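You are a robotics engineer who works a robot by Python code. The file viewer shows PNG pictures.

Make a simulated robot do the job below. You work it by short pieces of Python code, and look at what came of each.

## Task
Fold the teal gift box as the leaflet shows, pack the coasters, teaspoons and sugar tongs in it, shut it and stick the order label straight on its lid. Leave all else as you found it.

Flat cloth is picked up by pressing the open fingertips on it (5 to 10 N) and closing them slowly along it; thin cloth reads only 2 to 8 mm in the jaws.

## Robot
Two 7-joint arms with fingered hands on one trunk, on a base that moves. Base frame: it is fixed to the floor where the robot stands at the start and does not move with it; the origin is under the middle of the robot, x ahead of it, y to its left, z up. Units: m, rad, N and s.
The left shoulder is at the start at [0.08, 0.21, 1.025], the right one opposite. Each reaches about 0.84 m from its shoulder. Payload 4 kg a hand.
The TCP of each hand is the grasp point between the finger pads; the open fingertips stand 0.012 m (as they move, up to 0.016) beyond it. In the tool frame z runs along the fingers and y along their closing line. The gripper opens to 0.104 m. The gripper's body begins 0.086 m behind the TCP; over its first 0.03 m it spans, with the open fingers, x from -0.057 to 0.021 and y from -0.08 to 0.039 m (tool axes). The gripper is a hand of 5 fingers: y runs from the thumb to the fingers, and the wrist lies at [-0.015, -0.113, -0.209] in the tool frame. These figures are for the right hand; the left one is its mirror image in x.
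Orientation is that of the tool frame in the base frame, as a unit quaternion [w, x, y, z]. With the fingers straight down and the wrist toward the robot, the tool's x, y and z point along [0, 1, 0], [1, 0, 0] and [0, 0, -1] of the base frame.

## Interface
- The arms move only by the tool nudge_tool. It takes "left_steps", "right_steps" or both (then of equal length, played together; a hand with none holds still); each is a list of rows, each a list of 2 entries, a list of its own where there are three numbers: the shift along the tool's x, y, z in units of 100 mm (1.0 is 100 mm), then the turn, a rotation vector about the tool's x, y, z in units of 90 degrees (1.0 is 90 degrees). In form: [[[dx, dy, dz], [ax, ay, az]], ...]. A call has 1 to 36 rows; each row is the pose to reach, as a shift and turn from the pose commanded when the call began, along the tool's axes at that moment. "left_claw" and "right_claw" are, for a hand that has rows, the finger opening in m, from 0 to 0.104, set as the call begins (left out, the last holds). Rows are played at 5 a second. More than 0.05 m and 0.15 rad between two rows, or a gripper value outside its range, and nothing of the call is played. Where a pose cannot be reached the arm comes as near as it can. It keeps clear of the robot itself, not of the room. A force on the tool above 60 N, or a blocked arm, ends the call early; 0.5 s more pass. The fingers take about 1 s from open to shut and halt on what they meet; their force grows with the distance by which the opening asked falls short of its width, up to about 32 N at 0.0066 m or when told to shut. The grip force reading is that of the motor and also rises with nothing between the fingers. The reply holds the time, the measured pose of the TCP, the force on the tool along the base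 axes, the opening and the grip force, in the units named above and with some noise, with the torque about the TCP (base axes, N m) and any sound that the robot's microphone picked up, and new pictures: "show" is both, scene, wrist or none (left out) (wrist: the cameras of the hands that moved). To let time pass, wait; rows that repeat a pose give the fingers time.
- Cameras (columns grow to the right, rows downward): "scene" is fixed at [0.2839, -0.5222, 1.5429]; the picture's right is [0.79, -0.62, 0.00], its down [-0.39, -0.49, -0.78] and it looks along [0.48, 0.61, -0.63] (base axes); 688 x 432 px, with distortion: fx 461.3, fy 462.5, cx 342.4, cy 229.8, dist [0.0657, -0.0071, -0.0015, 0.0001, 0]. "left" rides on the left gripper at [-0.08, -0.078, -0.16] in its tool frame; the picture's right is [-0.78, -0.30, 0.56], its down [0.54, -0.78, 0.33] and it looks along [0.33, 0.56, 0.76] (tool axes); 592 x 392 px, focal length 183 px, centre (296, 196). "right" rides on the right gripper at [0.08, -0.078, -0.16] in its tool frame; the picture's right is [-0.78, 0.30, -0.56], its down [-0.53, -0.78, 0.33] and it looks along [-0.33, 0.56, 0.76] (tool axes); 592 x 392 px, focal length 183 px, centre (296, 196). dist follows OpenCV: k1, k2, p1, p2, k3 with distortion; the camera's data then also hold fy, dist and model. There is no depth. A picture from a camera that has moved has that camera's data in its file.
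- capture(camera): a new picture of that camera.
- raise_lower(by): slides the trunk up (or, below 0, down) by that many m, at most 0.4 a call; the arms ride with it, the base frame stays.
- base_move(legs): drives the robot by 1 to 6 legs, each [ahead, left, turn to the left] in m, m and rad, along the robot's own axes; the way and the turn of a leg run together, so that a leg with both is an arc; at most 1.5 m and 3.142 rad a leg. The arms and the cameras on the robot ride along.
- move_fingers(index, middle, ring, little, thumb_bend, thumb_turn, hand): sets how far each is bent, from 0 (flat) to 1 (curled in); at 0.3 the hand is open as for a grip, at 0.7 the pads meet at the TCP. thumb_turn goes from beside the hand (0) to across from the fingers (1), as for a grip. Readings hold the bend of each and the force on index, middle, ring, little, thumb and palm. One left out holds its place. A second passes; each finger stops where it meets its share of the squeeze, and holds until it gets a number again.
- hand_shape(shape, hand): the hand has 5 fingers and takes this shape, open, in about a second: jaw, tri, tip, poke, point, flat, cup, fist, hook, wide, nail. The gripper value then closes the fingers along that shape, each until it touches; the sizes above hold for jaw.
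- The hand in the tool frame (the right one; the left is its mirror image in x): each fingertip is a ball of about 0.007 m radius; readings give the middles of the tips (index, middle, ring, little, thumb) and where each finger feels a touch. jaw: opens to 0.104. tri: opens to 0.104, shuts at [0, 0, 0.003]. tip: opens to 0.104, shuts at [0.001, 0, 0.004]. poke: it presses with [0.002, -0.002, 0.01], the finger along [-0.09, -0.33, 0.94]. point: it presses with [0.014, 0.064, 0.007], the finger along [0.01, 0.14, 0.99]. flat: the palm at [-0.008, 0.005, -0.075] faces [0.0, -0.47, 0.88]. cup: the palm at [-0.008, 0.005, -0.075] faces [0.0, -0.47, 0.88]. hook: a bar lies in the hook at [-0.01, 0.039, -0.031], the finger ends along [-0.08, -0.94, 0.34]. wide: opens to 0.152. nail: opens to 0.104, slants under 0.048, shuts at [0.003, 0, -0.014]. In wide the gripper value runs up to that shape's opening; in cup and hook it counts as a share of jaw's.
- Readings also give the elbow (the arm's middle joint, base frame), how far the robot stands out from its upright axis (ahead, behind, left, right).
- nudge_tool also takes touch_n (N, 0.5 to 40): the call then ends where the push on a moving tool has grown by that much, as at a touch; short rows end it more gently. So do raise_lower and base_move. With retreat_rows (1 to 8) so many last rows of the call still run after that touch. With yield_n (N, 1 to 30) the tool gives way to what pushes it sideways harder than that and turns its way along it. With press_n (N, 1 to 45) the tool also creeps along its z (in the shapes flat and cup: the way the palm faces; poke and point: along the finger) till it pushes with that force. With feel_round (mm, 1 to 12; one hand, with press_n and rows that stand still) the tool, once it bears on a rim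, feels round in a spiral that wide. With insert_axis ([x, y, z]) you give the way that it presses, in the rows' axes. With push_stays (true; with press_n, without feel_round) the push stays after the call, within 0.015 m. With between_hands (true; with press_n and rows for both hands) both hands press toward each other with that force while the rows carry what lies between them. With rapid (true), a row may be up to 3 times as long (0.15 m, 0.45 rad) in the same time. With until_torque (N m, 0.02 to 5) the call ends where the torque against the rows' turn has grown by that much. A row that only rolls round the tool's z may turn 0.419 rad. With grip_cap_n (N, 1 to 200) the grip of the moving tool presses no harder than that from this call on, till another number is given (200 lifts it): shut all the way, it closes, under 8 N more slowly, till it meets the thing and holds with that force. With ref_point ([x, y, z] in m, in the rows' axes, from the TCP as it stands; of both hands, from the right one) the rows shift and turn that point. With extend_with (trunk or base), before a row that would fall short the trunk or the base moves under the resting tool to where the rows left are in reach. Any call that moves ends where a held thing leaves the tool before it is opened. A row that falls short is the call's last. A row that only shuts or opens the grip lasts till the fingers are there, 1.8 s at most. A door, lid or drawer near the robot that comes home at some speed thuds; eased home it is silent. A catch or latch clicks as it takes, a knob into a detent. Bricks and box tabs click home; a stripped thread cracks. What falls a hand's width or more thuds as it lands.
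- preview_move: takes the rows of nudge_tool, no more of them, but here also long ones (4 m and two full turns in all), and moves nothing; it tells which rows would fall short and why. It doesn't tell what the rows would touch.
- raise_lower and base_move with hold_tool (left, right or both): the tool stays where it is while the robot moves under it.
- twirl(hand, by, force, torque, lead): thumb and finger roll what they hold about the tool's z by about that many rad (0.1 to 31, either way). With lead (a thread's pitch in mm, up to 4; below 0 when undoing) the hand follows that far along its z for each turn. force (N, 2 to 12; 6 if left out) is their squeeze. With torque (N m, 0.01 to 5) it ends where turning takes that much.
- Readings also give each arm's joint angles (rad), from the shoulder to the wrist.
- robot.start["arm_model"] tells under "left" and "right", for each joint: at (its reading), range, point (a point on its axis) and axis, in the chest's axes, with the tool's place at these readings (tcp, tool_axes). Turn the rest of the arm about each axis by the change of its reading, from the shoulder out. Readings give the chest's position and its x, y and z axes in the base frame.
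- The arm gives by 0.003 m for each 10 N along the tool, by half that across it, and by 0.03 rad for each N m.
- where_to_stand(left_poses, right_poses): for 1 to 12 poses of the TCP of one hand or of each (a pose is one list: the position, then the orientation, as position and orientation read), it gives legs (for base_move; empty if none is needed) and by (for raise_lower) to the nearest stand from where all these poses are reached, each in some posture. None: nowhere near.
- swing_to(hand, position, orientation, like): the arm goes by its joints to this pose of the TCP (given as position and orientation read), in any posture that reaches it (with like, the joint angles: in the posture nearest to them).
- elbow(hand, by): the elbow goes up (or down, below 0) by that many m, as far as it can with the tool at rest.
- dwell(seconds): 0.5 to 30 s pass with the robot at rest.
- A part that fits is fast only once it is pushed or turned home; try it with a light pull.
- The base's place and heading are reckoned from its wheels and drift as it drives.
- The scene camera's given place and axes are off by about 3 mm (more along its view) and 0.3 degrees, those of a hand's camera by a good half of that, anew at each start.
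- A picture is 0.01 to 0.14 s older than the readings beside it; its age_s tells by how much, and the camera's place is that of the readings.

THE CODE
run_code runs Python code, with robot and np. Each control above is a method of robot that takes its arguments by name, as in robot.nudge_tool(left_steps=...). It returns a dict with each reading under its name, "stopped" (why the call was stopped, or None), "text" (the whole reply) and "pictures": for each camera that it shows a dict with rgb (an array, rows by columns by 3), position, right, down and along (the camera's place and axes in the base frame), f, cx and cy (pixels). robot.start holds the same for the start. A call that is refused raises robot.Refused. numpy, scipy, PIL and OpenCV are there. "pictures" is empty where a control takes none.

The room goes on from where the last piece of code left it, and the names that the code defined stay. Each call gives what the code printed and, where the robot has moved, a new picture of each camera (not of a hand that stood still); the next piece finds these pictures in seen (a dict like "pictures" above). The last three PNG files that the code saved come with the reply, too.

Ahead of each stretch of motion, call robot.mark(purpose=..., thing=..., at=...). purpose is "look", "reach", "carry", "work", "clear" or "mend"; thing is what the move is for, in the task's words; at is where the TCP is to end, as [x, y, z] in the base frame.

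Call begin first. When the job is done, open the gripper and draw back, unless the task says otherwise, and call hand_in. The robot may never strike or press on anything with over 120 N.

Request:
begin()

```text
The code runs in /workdir/runs/start0.
time: 0.0
left_position: [0.3861, 0.3629, 0.962]
left_orientation: [-0.001, 0.707, 0.707, -0.001]
left_ft_force: [-0.1, -0.3, 0.5]
left_moment: [-0.01, 0.02, -0.03]
left_grip_width: 0.1036
left_grip_force: 0.1
left_shape: jaw
left_bend: [0.3, 0.3, 0.3, 0.3, 0.3, 0.97]
left_finger forces: [0.1, 0.1, 0.0, 0.0, 0.0, 0.0]
left_fingertips: [[-0.0057, 0.0579, 0.0024], [0.0105, 0.0583, 0.0046], [0.0285, 0.0597, -0.0005], [0.043, 0.0569, -0.019], [0.0004, -0.0591, 0.002]]
left_joint angles: [1.272, 1.257, -0.571, 1.995, 1.274, -2.012, 0.328]
left_elbow: [0.1544, 0.4811, 0.9189]
right_position: [0.5559, -0.0525, 0.9794]
right_orientation: [0.001, 0.708, 0.707, -0.001]
right_ft_force: [0.7, 0.9, 0.1]
right_moment: [-0.03, 0.0, 0.0]
right_grip_width: 0.1036
right_grip_force: 0.1
right_shape: jaw
right_bend: [0.3, 0.3, 0.3, 0.3, 0.3, 0.97]
right_finger forces: [0.0, 0.0, 0.0, 0.0, 0.0, 0.0]
right_fingertips: [[0.0056, 0.0579, 0.0028], [-0.011, 0.0592, 0.004], [-0.0286, 0.0593, -0.0004], [-0.0429, 0.0571, -0.018], [0.0001, -0.0595, 0.0012]]
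right_joint angles: [-0.548, 1.262, 0.243, 1.461, -0.522, -2.014, 0.005]
right_elbow: [0.3159, -0.0601, 0.9145]
trunk travel left (down, up): [-0.4, 0.44]
robot x, y, heading: [-0.0006, 0.001, 0.003]
stands out: [0.632, 0.27, 0.552, 0.297]
chest position: [0.0021, 0.0003, 1.0248]
chest axes: [[1.0, 0.0, -0.0024], [0.0, 1.0, -0.0015], [0.0024, 0.0015, 1.0]]
at 0 s; pictures: scene, right, left
```

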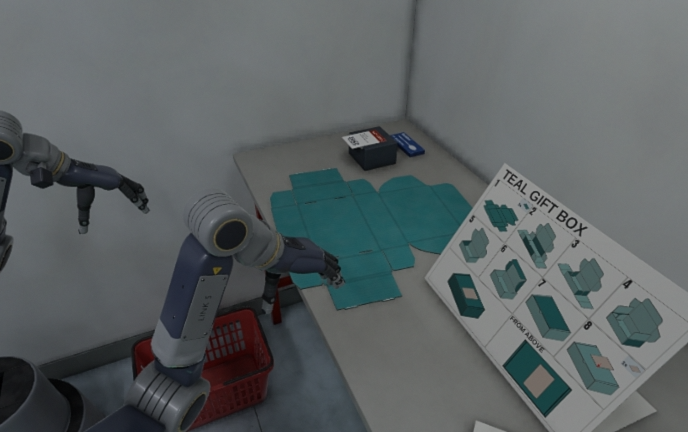

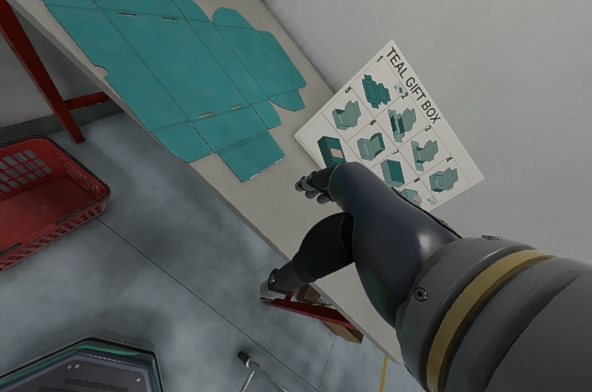

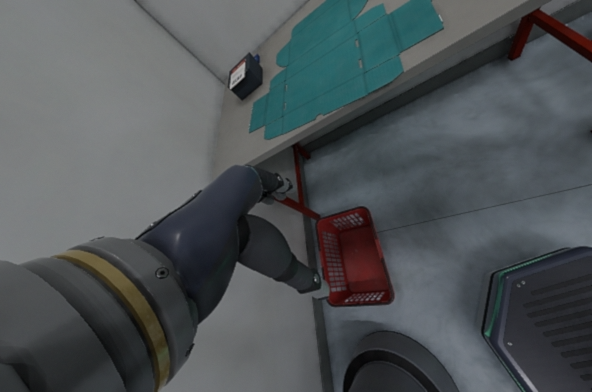

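```python
import os, json
from PIL import Image
print(os.getcwd(), os.listdir('.'))
st=robot.start
print(st.keys())
print(st['text'] if 'text' in st else '')
for k,p in st['pictures'].items():
    print(k,{a:b for a,b in p.items() if a!='rgb'})
print(st['arm_model'])
im=Image.fromarray(st['pictures']['scene']['rgb'])
im.crop((400,140,688,432)).resize((1440,1460),Image.LANCZOS).save('leaf.png')
im.crop((220,100,500,330)).resize((1400,1150),Image.LANCZOS).save('blank.png')
```

```text
/workdir/runs/start0 ['now.json', '.link', '.new', '.mark', '.shown', 'printed.txt', 'pics']
dict_keys(['stopped', 'text', 'time', 'left_position', 'left_orientation', 'left_ft_force', 'left_moment', 'left_grip_width', 'left_grip_force', 'left_shape', 'left_bend', 'left_finger forces', 'left_fingertips', 'left_joint angles', 'left_elbow', 'right_position', 'right_orientation', 'right_ft_force', 'right_moment', 'right_grip_width', 'right_grip_force', 'right_shape', 'right_bend', 'right_finger forces', 'right_fingertips', 'right_joint angles', 'right_elbow', 'trunk travel left (down, up)', 'robot x, y, heading', 'stands out', 'chest position', 'chest axes', 'pictures', 'arm_model'])
time: 0.0
left_position: [0.3861, 0.3629, 0.962]
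left_orientation: [-0.001, 0.707, 0.707, -0.001]
left_ft_force: [-0.1, -0.3, 0.5]
left_moment: [-0.01, 0.02, -0.03]
left_grip_width: 0.1036
left_grip_force: 0.1
left_shape: jaw
left_bend: [0.3, 0.3, 0.3, 0.3, 0.3, 0.97]
left_finger forces: [0.1, 0.1, 0.0, 0.0, 0.0, 0.0]
left_fingertips: [[-0.0057, 0.0579, 0.0024], [0.0105, 0.0583, 0.0046], [0.0285, 0.0597, -0.0005], [0.043, 0.0569, -0.019], [0.0004, -0.0591, 0.002]]
left_joint angles: [1.272, 1.257, -0.571, 1.995, 1.274, -2.012, 0.328]
left_elbow: [0.1544, 0.4811, 0.9189]
right_position: [0.5559, -0.0525, 0.9794]
right_orientation: [0.001, 0.708, 0.707, -0.001]
right_ft_force: [0.7, 0.9, 0.1]
right_moment: [-0.03, 0.0, 0.0]
right_grip_width: 0.1036
right_grip_force: 0.1
right_shape: jaw
right_bend: [0.3, 0.3, 0.3, 0.3, 0.3, 0.97]
right_finger forces: [0.0, 0.0, 0.0, 0.0, 0.0, 0.0]
right_fingertips: [[0.0056, 0.0579, 0.0028], [-0.011, 0.0592, 0.004], [-0.0286, 0.0593, -0.0004], [-0.0429, 0.0571, -0.018], [0.0001, -0.0595, 0.0012]]
right_joint angles: [-0.548, 1.262, 0.243, 1.461, -0.522, -2.014, 0.005]
right_elbow: [0.3159, -0.0601, 0.9145]
trunk travel left (down, up): [-0.4, 0.44]
robot x, y, heading: [-0.0006, 0.001, 0.003]
stands out: [0.632, 0.27, 0.552, 0.297]
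chest position: [0.0021, 0.0003, 1.0248]
chest axes: [[1.0, 0.0, -0.0024], [0.0, 1.0, -0.0015], [0.0024, 0.0015, 1.0]]
scene {'position': array([ 0.2839, -0.5222,  1.5429]), 'right': array([ 0.7863, -0.6179,  0.    ]), 'down': array([-0.3875, -0.4932, -0.7788]), 'along': array([ 0.4812,  0.6124, -0.6272]), 'f': 461.3, 'cx': 342.4, 'cy': 229.8, 'fy': 462.5, 'dist': array([ 0.0657, -0.0071, -0.0015,  0.0001,  0.    ]), 'model': 'radial', 'age_s': 0.034}
right {'position': array([0.4796, 0.028 , 1.1384]), 'right': array([ 0.2953, -0.7755,  0.558 ]), 'down': array([-0.7768, -0.5349, -0.3324]), 'along': array([ 0.5563, -0.3353, -0.7604]), 'f': 183.4, 'cx': 296.0, 'cy': 196.0, 'age_s': 0.037}
left {'position': array([0.3091, 0.2815, 1.1223]), 'right': array([-0.2966, -0.7767, -0.5556]), 'down': array([-0.7766,  0.5348, -0.3329]), 'along': array([ 0.5558,  0.3328, -0.7619]), 'f': 183.4, 'cx': 296.0, 'cy': 196.0, 'age_s': 0.039}
{'left': {'at': [1.27165, 1.25611, -0.56985, 1.99439, 1.27479, -2.01289, 0.32777], 'range': [[-1.8675, 1.8675], [-1.15192, 2.16421], [-2.56563, 2.56563], [0.03491, 2.56563], [-2.86234, 2.86234], [-2.00713, 2.00713], [-3.00197, 3.00197]], 'point': [[0.0773, 0.2084, 0.0706], [0.0775, 0.2085, 0.0006], [0.1028, 0.2903, -0.0271], [0.15, 0.4794, -0.1077], [0.1806, 0.434, -0.0264], [0.2668, 0.3743, 0.1486], [0.3092, 0.3744, 0.0929]], 'axis': [[-0.0024, -0.0015, 1.0], [0.9556, -0.2947, 0.0019], [-0.281, -0.9091, 0.3075], [0.7566, -0.4069, -0.5118], [-0.4227, 0.2927, -0.8577], [-0.2564, -0.9464, -0.1966], [-0.6048, -0.0016, 0.7963]], 'slides': [False, False, False, False, False, False, False], 'tcp': [0.3811, 0.3597, -0.0602], 'tool_axes': [[0.0, 1.0, 0.0019], [1.0, 0.0, 0.0038], [0.0038, 0.0019, -1.0]]}, 'right': {'at': [-0.54891, 1.26257, 0.2419, 1.46136, -0.5215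, -2.01359, 0.00454], 'range': [[-1.8675, 1.8675], [-1.15192, 2.16421], [-2.56563, 2.56563], [0.03491, 2.56563], [-2.86234, 2.86234], [-2.00713, 2.00713], [-3.00197, 3.00197]], 'point': [[0.0773, -0.2116, 0.07], [0.0775, -0.2115, 0.0], [0.1507, -0.1667, -0.0271], [0.3141, -0.0612, -0.1088], [0.343, -0.0709, -0.0156], [0.4369, -0.0704, 0.1655], [0.4793, -0.0703, 0.1098]], 'axis': [[0.0024, 0.0015, -1.0], [0.5217, -0.8531, 0.0], [0.8136, 0.4976, -0.3007], [0.4451, -0.8659, -0.2284], [0.4606, 0.0027, 0.8876], [0.0033, -1.0, 0.0013], [0.6047, 0.001, -0.7964]], 'slides': [False, False, False, False, False, False, False], 'tcp': [0.5512, -0.0551, -0.0433], 'tool_axes': [[0.0002, 1.0, 0.0014], [1.0, -0.0002, 0.0036], [0.0036, 0.0014, -1.0]]}}
at 0 s; pictures: leaf.png, blank.png
```

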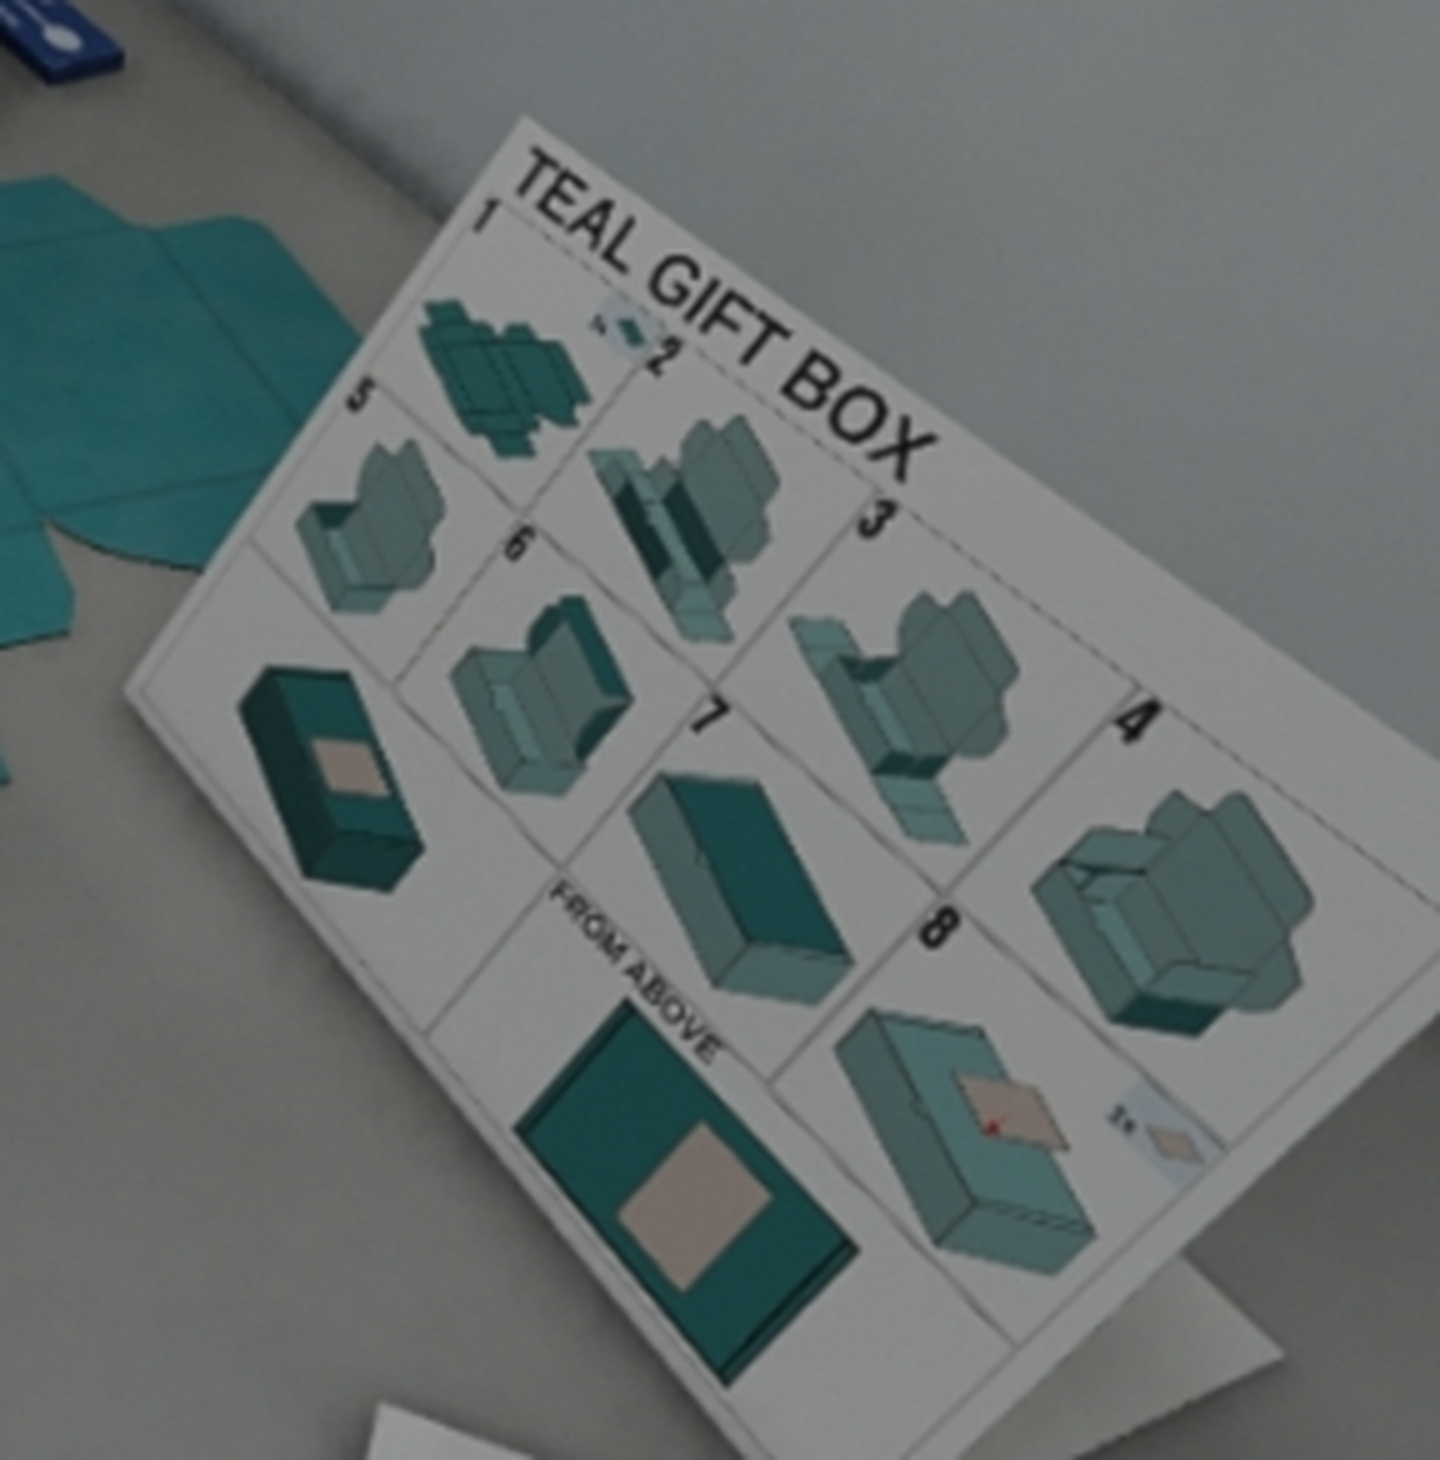

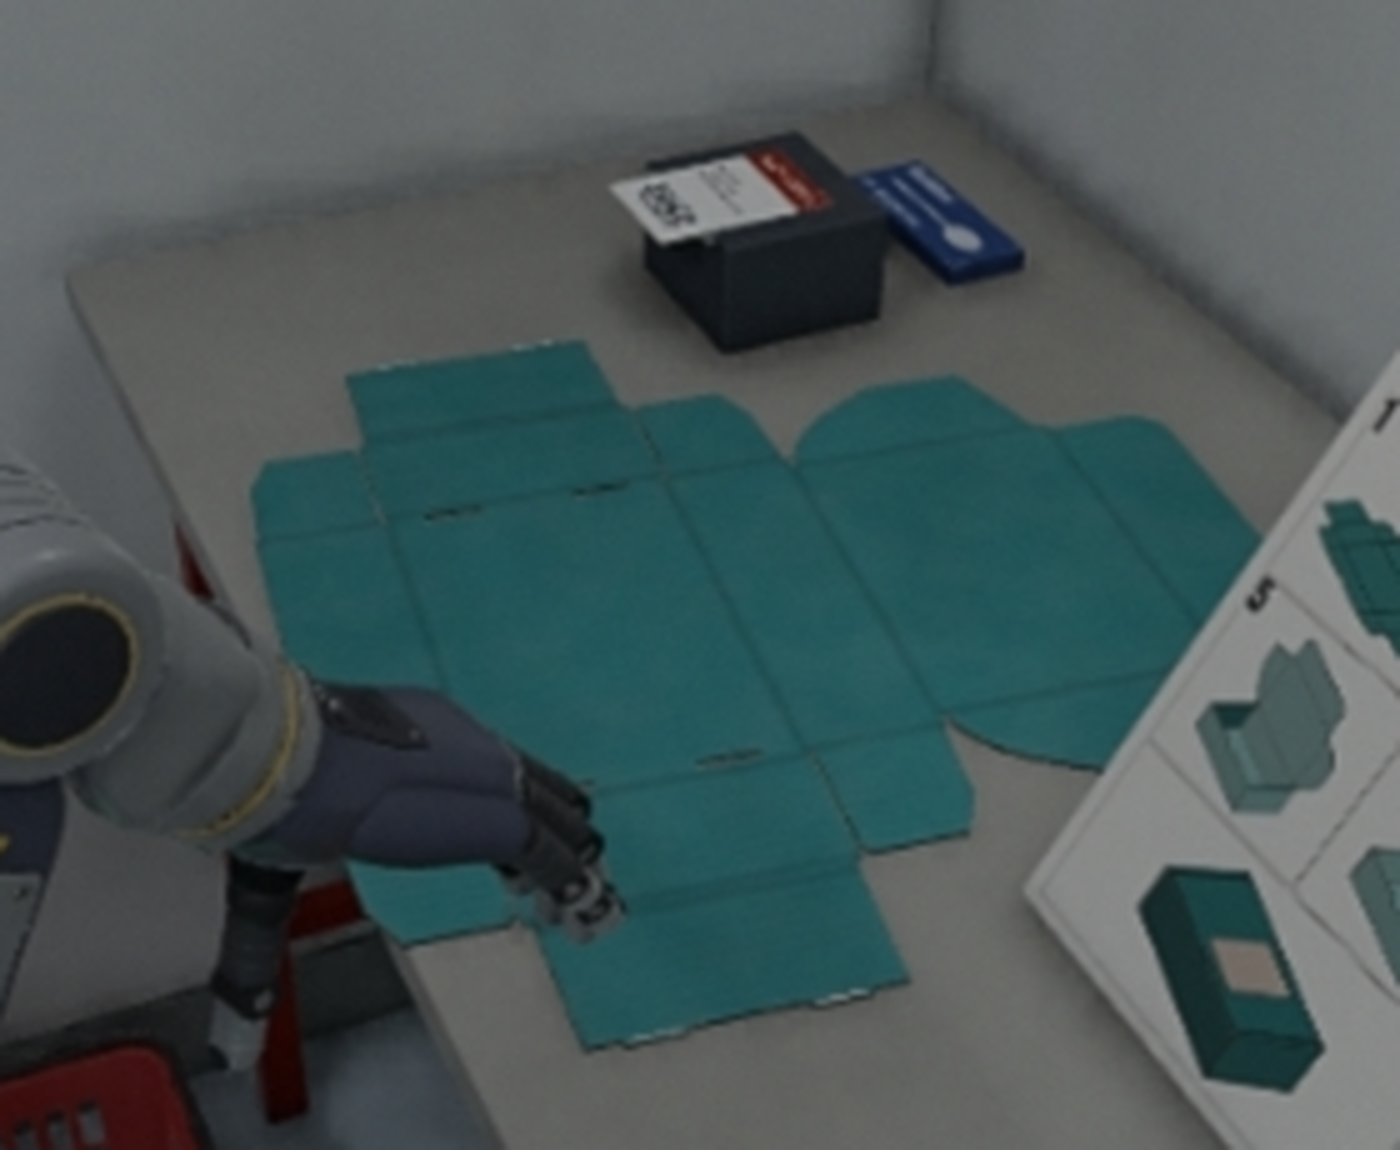

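```python
import cv2
from scipy.spatial.transform import Rotation as Rot
def cap(cam,n=1):
    ps=[robot.capture(camera=cam)['pictures'][cam] for _ in range(n)]
    p=dict(ps[-1]); p['rgb']=np.mean([q['rgb'].astype(float) for q in ps],0)
    for k in ['position','right','down','along']:
        p[k]=np.mean([q[k] for q in ps],0)
    return p
def Kd(p):
    K=np.array([[p['f'],0,p['cx']],[0,p.get('fy',p['f']),p['cy']],[0,0,1.]])
    return K,np.array(p.get('dist',np.zeros(5)),float)
def Rc(p):
    M=np.array([p['right'],p['down'],p['along']],float)
    u,s,v=np.linalg.svd(M); return u@v
def proj(p,X):
    X=np.atleast_2d(np.array(X,float)); K,d=Kd(p)
    Xc=(X-p['position'])@Rc(p).T
    uv,_=cv2.projectPoints(Xc,np.zeros(3),np.zeros(3),K,d); return uv.reshape(-1,2)
def ray(p,uv):
    K,d=Kd(p); n=cv2.undistortPoints(np.array(uv,float).reshape(-1,1,2),K,d).reshape(-1,2)
    r=np.c_[n,np.ones(len(n))]@Rc(p); return r/np.linalg.norm(r,axis=1,keepdims=True)
def onz(p,uv,z):
    r=ray(p,uv); t=(z-p['position'][2])/r[:,2]; return p['position']+r*t[:,None]
def tri(obs):
    A=np.zeros((3,3));b=np.zeros(3)
    for p,uv in obs:
        r=ray(p,[uv])[0]; M=np.eye(3)-np.outer(r,r); A+=M; b+=M@p['position']
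    X=np.linalg.solve(A,b); return X,[np.round(proj(p,X)[0]-uv,1) for p,uv in obs]
def zoom(p,box,s,name,gain=1.5,pts=None,grid=True,lines=None):
    x0,y0,x1,y1=box
    a=np.clip(255*(np.clip(p['rgb'][y0:y1,x0:x1]/255.*gain,0,1))**0.9,0,255).astype(np.uint8)
    a=cv2.resize(a,None,fx=s,fy=s,interpolation=cv2.INTER_CUBIC)
    T=lambda u,v:(int(round((u-x0+.5)*s-.5)),int(round((v-y0+.5)*s-.5)))
    if grid:
        stp=10 if s>=5 else 20
        for u in range((x0//stp+1)*stp,x1,stp):
            X=T(u,0)[0]; cv2.line(a,(X,0),(X,8),(255,255,0),1); cv2.putText(a,str(u),(X-12,20),0,0.38,(255,255,0),1)
        for v in range((y0//stp+1)*stp,y1,stp):
            Y=T(0,v)[1]; cv2.line(a,(0,Y),(8,Y),(255,255,0),1); cv2.putText(a,str(v),(10,Y+4),0,0.38,(255,255,0),1)
    if pts is not None:
        for u,v in pts: cv2.circle(a,T(u,v),3,(255,0,0),-1)
    if lines is not None:
        for L in lines:
            for i in range(len(L)-1): cv2.line(a,T(*L[i]),T(*L[i+1]),(255,60,60),1,cv2.LINE_AA)
    Image.fromarray(a).save(name)
np.set_printoptions(precision=4,suppress=True,linewidth=160)
S0=cap('scene',12);R0=cap('right',12);L0=cap('left',12)
zoom(S0,(230,110,490,320),6,'s.png',1.7)
zoom(R0,(20,0,340,200),5,'r.png',1.4)
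zoom(L0,(200,0,460,160),6,'l.png',1.7)
```

```text
at 0 s; pictures: s.png, r.png, l.png
```

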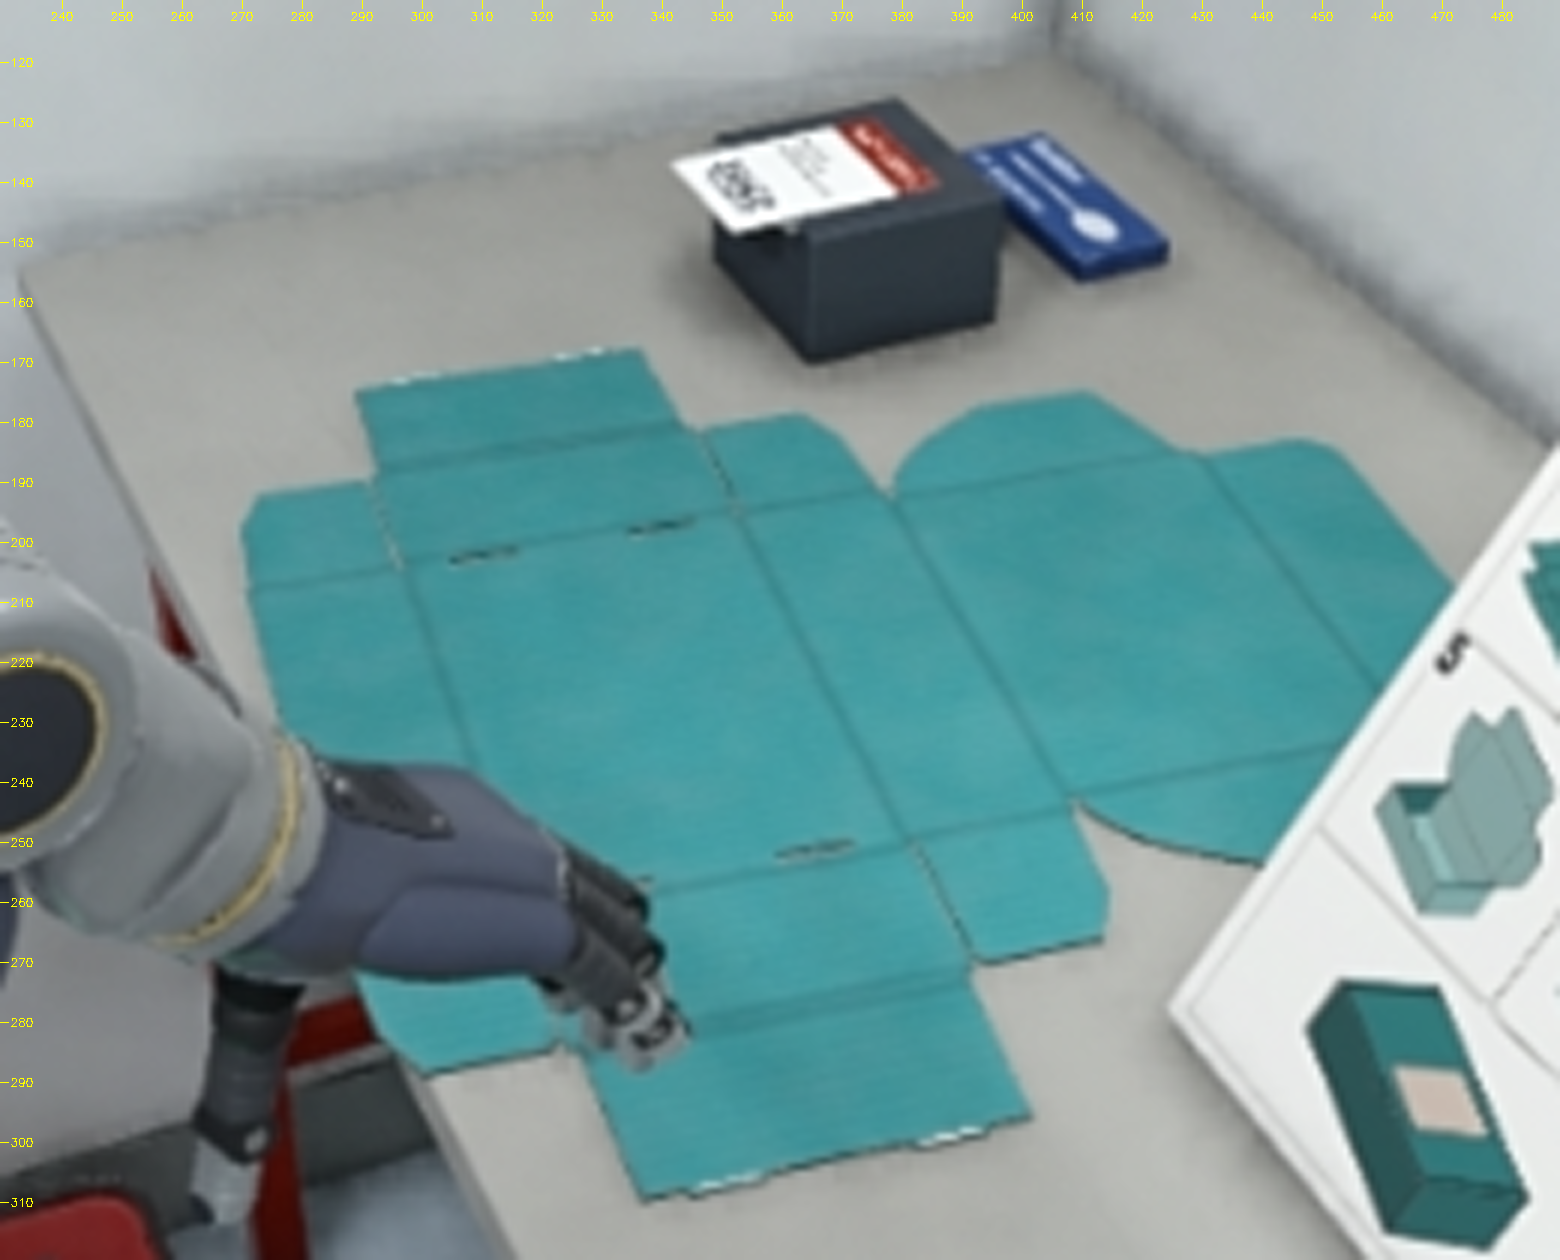

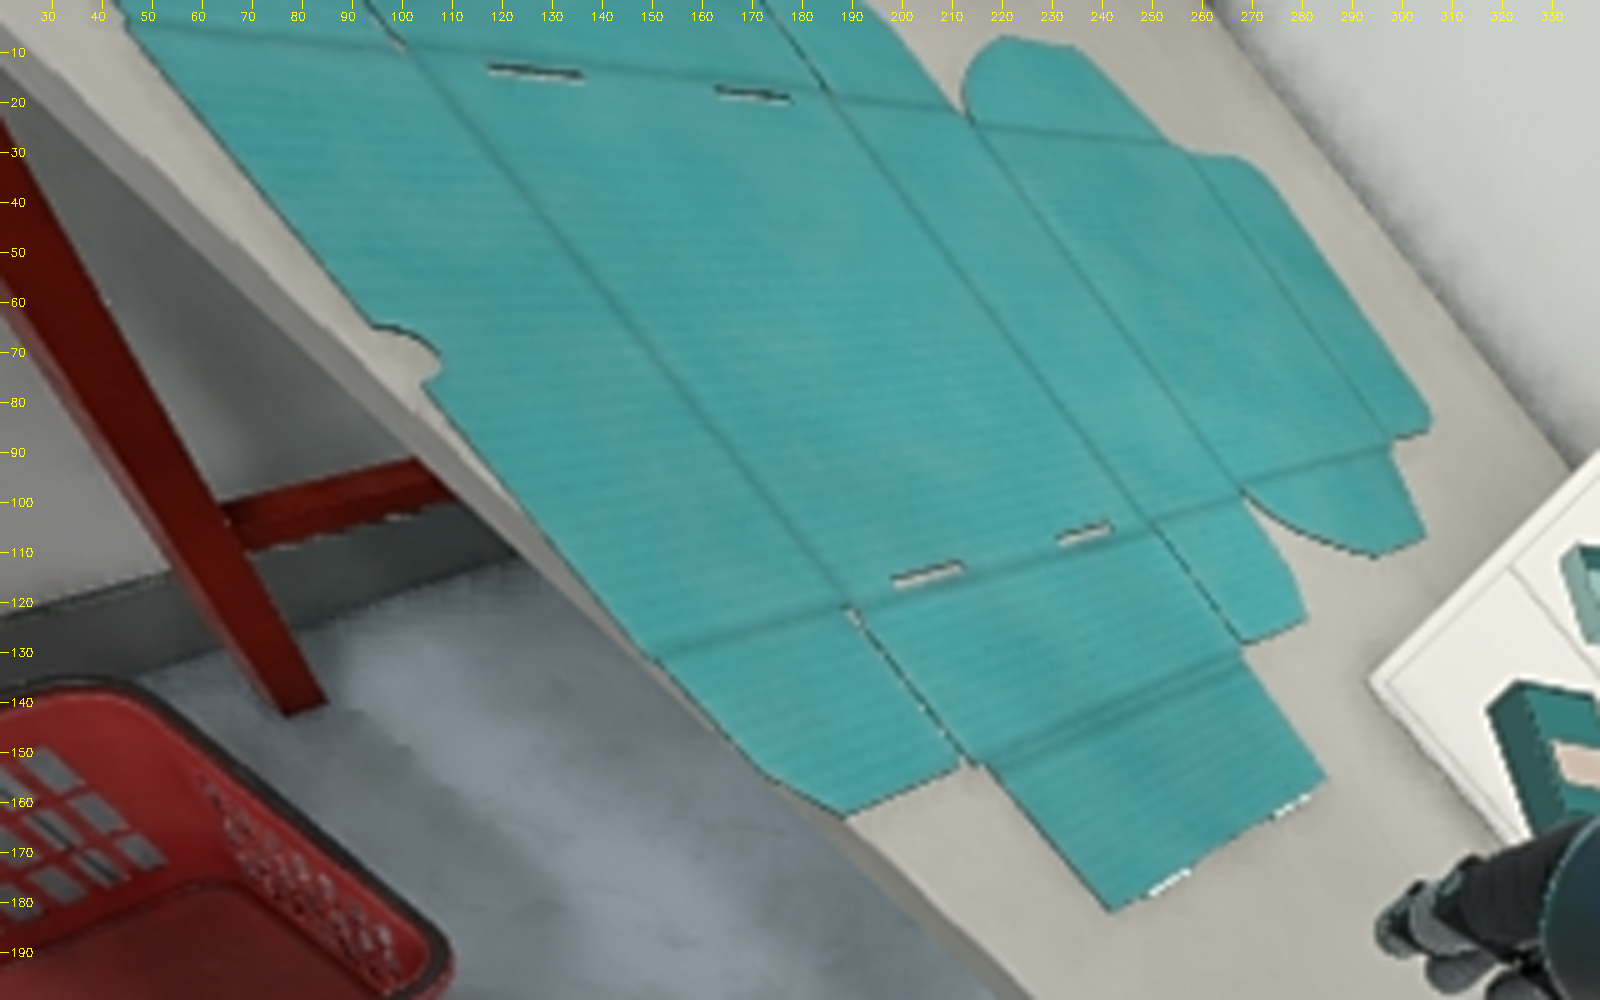

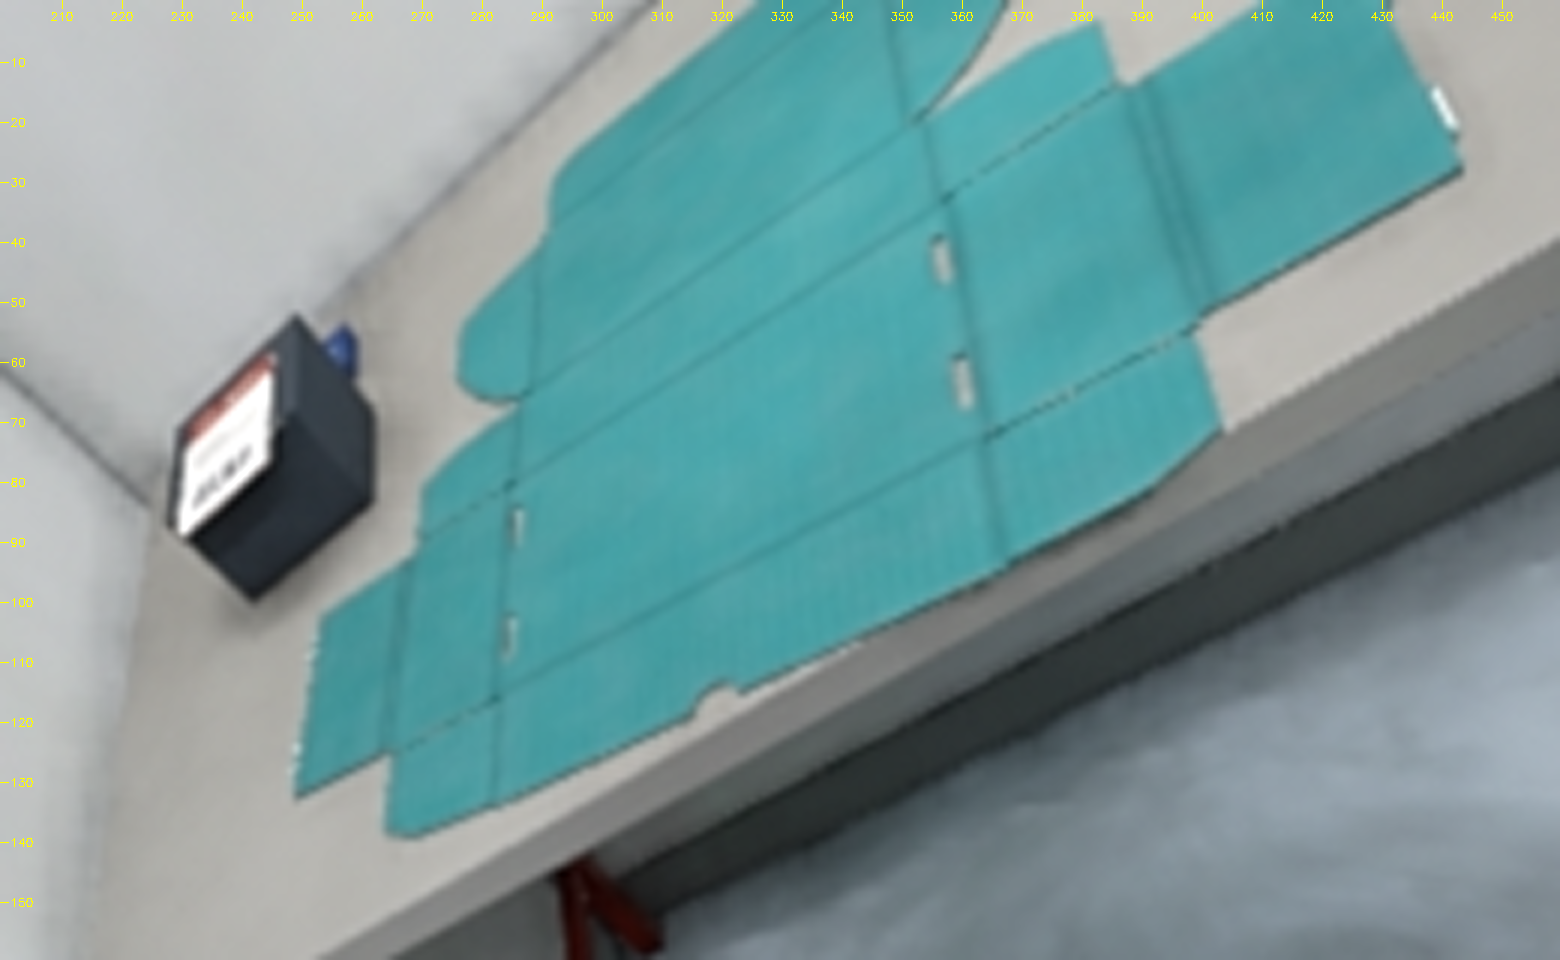

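```python
def Z(box,s): return lambda X,Y:np.array([box[0]+(X+.5)/s-.5,box[1]+(Y+.5)/s-.5])
zs=Z((230,110),6);zr=Z((20,0),5);zl=Z((200,0),6)
F={'Rin_front':[(S0,zs(643,1200)),(R0,zr(1112,910)),(L0,zl(1463,172))],
'Rin_back':[(S0,zs(1033,1115)),(R0,zr(1327,775))],
'Lin_front':[(S0,zs(356,392)),(L0,zl(295,798))],
'Lin_back':[(S0,zs(640,348)),(L0,zl(322,617))],
'fl_BR':[(S0,zs(905,840)),(R0,zr(1150,522)),(L0,zl(947,198))],
'fl_BL':[(S0,zs(738,510)),(R0,zr(830,95)),(L0,zl(513,483))],
'fl_FL':[(S0,zs(402,570)),(R0,zr(403,50)),(L0,zl(497,698))],
'fl_FR':[(R0,zr(845,605)),(L0,zl(985,437))],
'earFR':[(S0,zs(428,1075)),(R0,zr(845,818)),(L0,zl(1224,428))],
'earBR':[(S0,zs(1104,938)),(R0,zr(1308,620)),(L0,zl(1100,25))],
'lidR0':[(S0,zs(1075,797)),(R0,zr(1243,490)),(L0,zl(920,120))],
'disp_FR_bot':[(S0,zs(810,362)),(L0,zl(373,497))],
'disp_BR_top':[(S0,zs(1003,192)),(L0,zl(297,315))],
'label_FL':[(S0,zs(671,163)),(L0,zl(183,535))],
'label_FR':[(S0,zs(733,235)),(L0,zl(272,460))],
}
for k,v in F.items(): print(k,*tri(v))
```

```text
Rin_front [0.6798 0.0019 0.7975] [array([-0.2, -0. ]), array([0.4, 0.7]), array([-1. ,  0.2])]
Rin_back [ 0.8192 -0.0522  0.7954] [array([ 0.1, -0.3]), array([-0.1,  0.3])]
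Lin_front [0.8876 0.5055 0.8004] [array([0. , 0.5]), array([-0.4, -0.2])]
Lin_back [1.0248 0.451  0.8001] [array([0. , 0.6]), array([-0.5, -0.2])]
fl_BR [0.8765 0.0843 0.8023] [array([-0.5,  0. ]), array([0.7, 1.1]), array([-1. ,  0.1])]
fl_BL [0.9717 0.3084 0.801 ] [array([-0.4,  0.3]), array([0.9, 0.8]), array([-0.6, -0. ])]
fl_FL [0.8225 0.3699 0.8   ] [array([-0.6, -0.3]), array([1.8, 1.2]), array([-0.1,  0.2])]
fl_FR [0.7262 0.1467 0.8037] [array([-0. ,  0.5]), array([-0.3, -0.2])]
earFR [0.6532 0.0983 0.798 ] [array([-0.4,  0.2]), array([0.6, 0. ]), array([-0.4,  0. ])]
earBR [ 0.9022 -0.0042  0.7979] [array([-0.2,  0.3]), array([0.2, 0.5]), array([-0.8, -0.2])]
lidR0 [0.9493 0.0608 0.8004] [array([-0.5,  0.7]), array([0.6, 0.8]), array([-1.2, -0.2])]
disp_FR_bot [1.0831 0.3857 0.8027] [array([0. , 0.2]), array([-0.2, -0.1])]
disp_BR_top [1.1873 0.3617 0.8711] [array([0.1, 0.9]), array([-0.7, -0.4])]
label_FL [1.0738 0.4873 0.8728] [array([0.1, 0.8]), array([-0.6, -0.3])]
label_FR [1.0536 0.4124 0.8712] [array([0.1, 0.8]), array([-0.7, -0.3])]
at 0 s; pictures: none, as the robot has not moved
```

```python
def ortho(p,o,ex,ey,xr,yr,res,name=None,gain=1.5,grid=0.05):
    # image: right = ex, up = ey
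    xs=np.arange(xr[0],xr[1],res); ys=np.arange(yr[1],yr[0],-res)
    X,Y=np.meshgrid(xs,ys); P=np.array(o)+X[...,None]*np.array(ex)+Y[...,None]*np.array(ey)
    Pc=(P.reshape(-1,3)-p['position'])@Rc(p).T; K,d=Kd(p)
    x=Pc[:,0]/Pc[:,2];y=Pc[:,1]/Pc[:,2];r2=x*x+y*y
    k=1+d[0]*r2+d[1]*r2**2+d[4]*r2**3
    xd=x*k+2*d[2]*x*y+d[3]*(r2+2*x*x); yd=y*k+d[2]*(r2+2*y*y)+2*d[3]*x*y
    u=(K[0,0]*xd+K[0,2]);v=(K[1,1]*yd+K[1,2]); u[Pc[:,2]<=0]=-100
    a=cv2.remap(p['rgb'].astype(np.float32),u.reshape(X.shape).astype(np.float32),v.reshape(X.shape).astype(np.float32),cv2.INTER_CUBIC)
    a=np.clip(a*gain,0,255).astype(np.uint8).copy()
    if grid:
        for g in np.arange(np.ceil(xr[0]/grid)*grid,xr[1],grid):
            c=int(round((g-xr[0])/res)); cv2.putText(a,'%.2f'%g,(c-14,12),0,0.4,(255,255,0),1)
            for h in np.arange(np.ceil(yr[0]/grid)*grid,yr[1],grid):
                r=int(round((yr[1]-h)/res)); cv2.drawMarker(a,(c,r),(255,0,0),cv2.MARKER_CROSS,7,1)
        for h in np.arange(np.ceil(yr[0]/grid)*grid,yr[1],grid):
            r=int(round((yr[1]-h)/res)); cv2.putText(a,'%.2f'%h,(2,r+4),0,0.4,(255,255,0),1)
    if name: Image.fromarray(a).save(name)
    return a
ortho(S0,[0,0,0.80],[0,-1,0],[1,0,0],(-0.8,0.8),(0.2,1.5),0.001,'s.png',1.6,0.1)
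ortho(R0,[0,0,0.80],[0,-1,0],[1,0,0],(-0.8,0.8),(0.2,1.5),0.001,'r.png',1.3,0.1)
# leaflet
c=np.float32([[505,163.5],[425,278],[573,462],[720,322]])
zoom(S0,(410,150,688,432),5,'l.png',1.7)
```

```text
at 0 s; pictures: s.png, r.png, l.png
```

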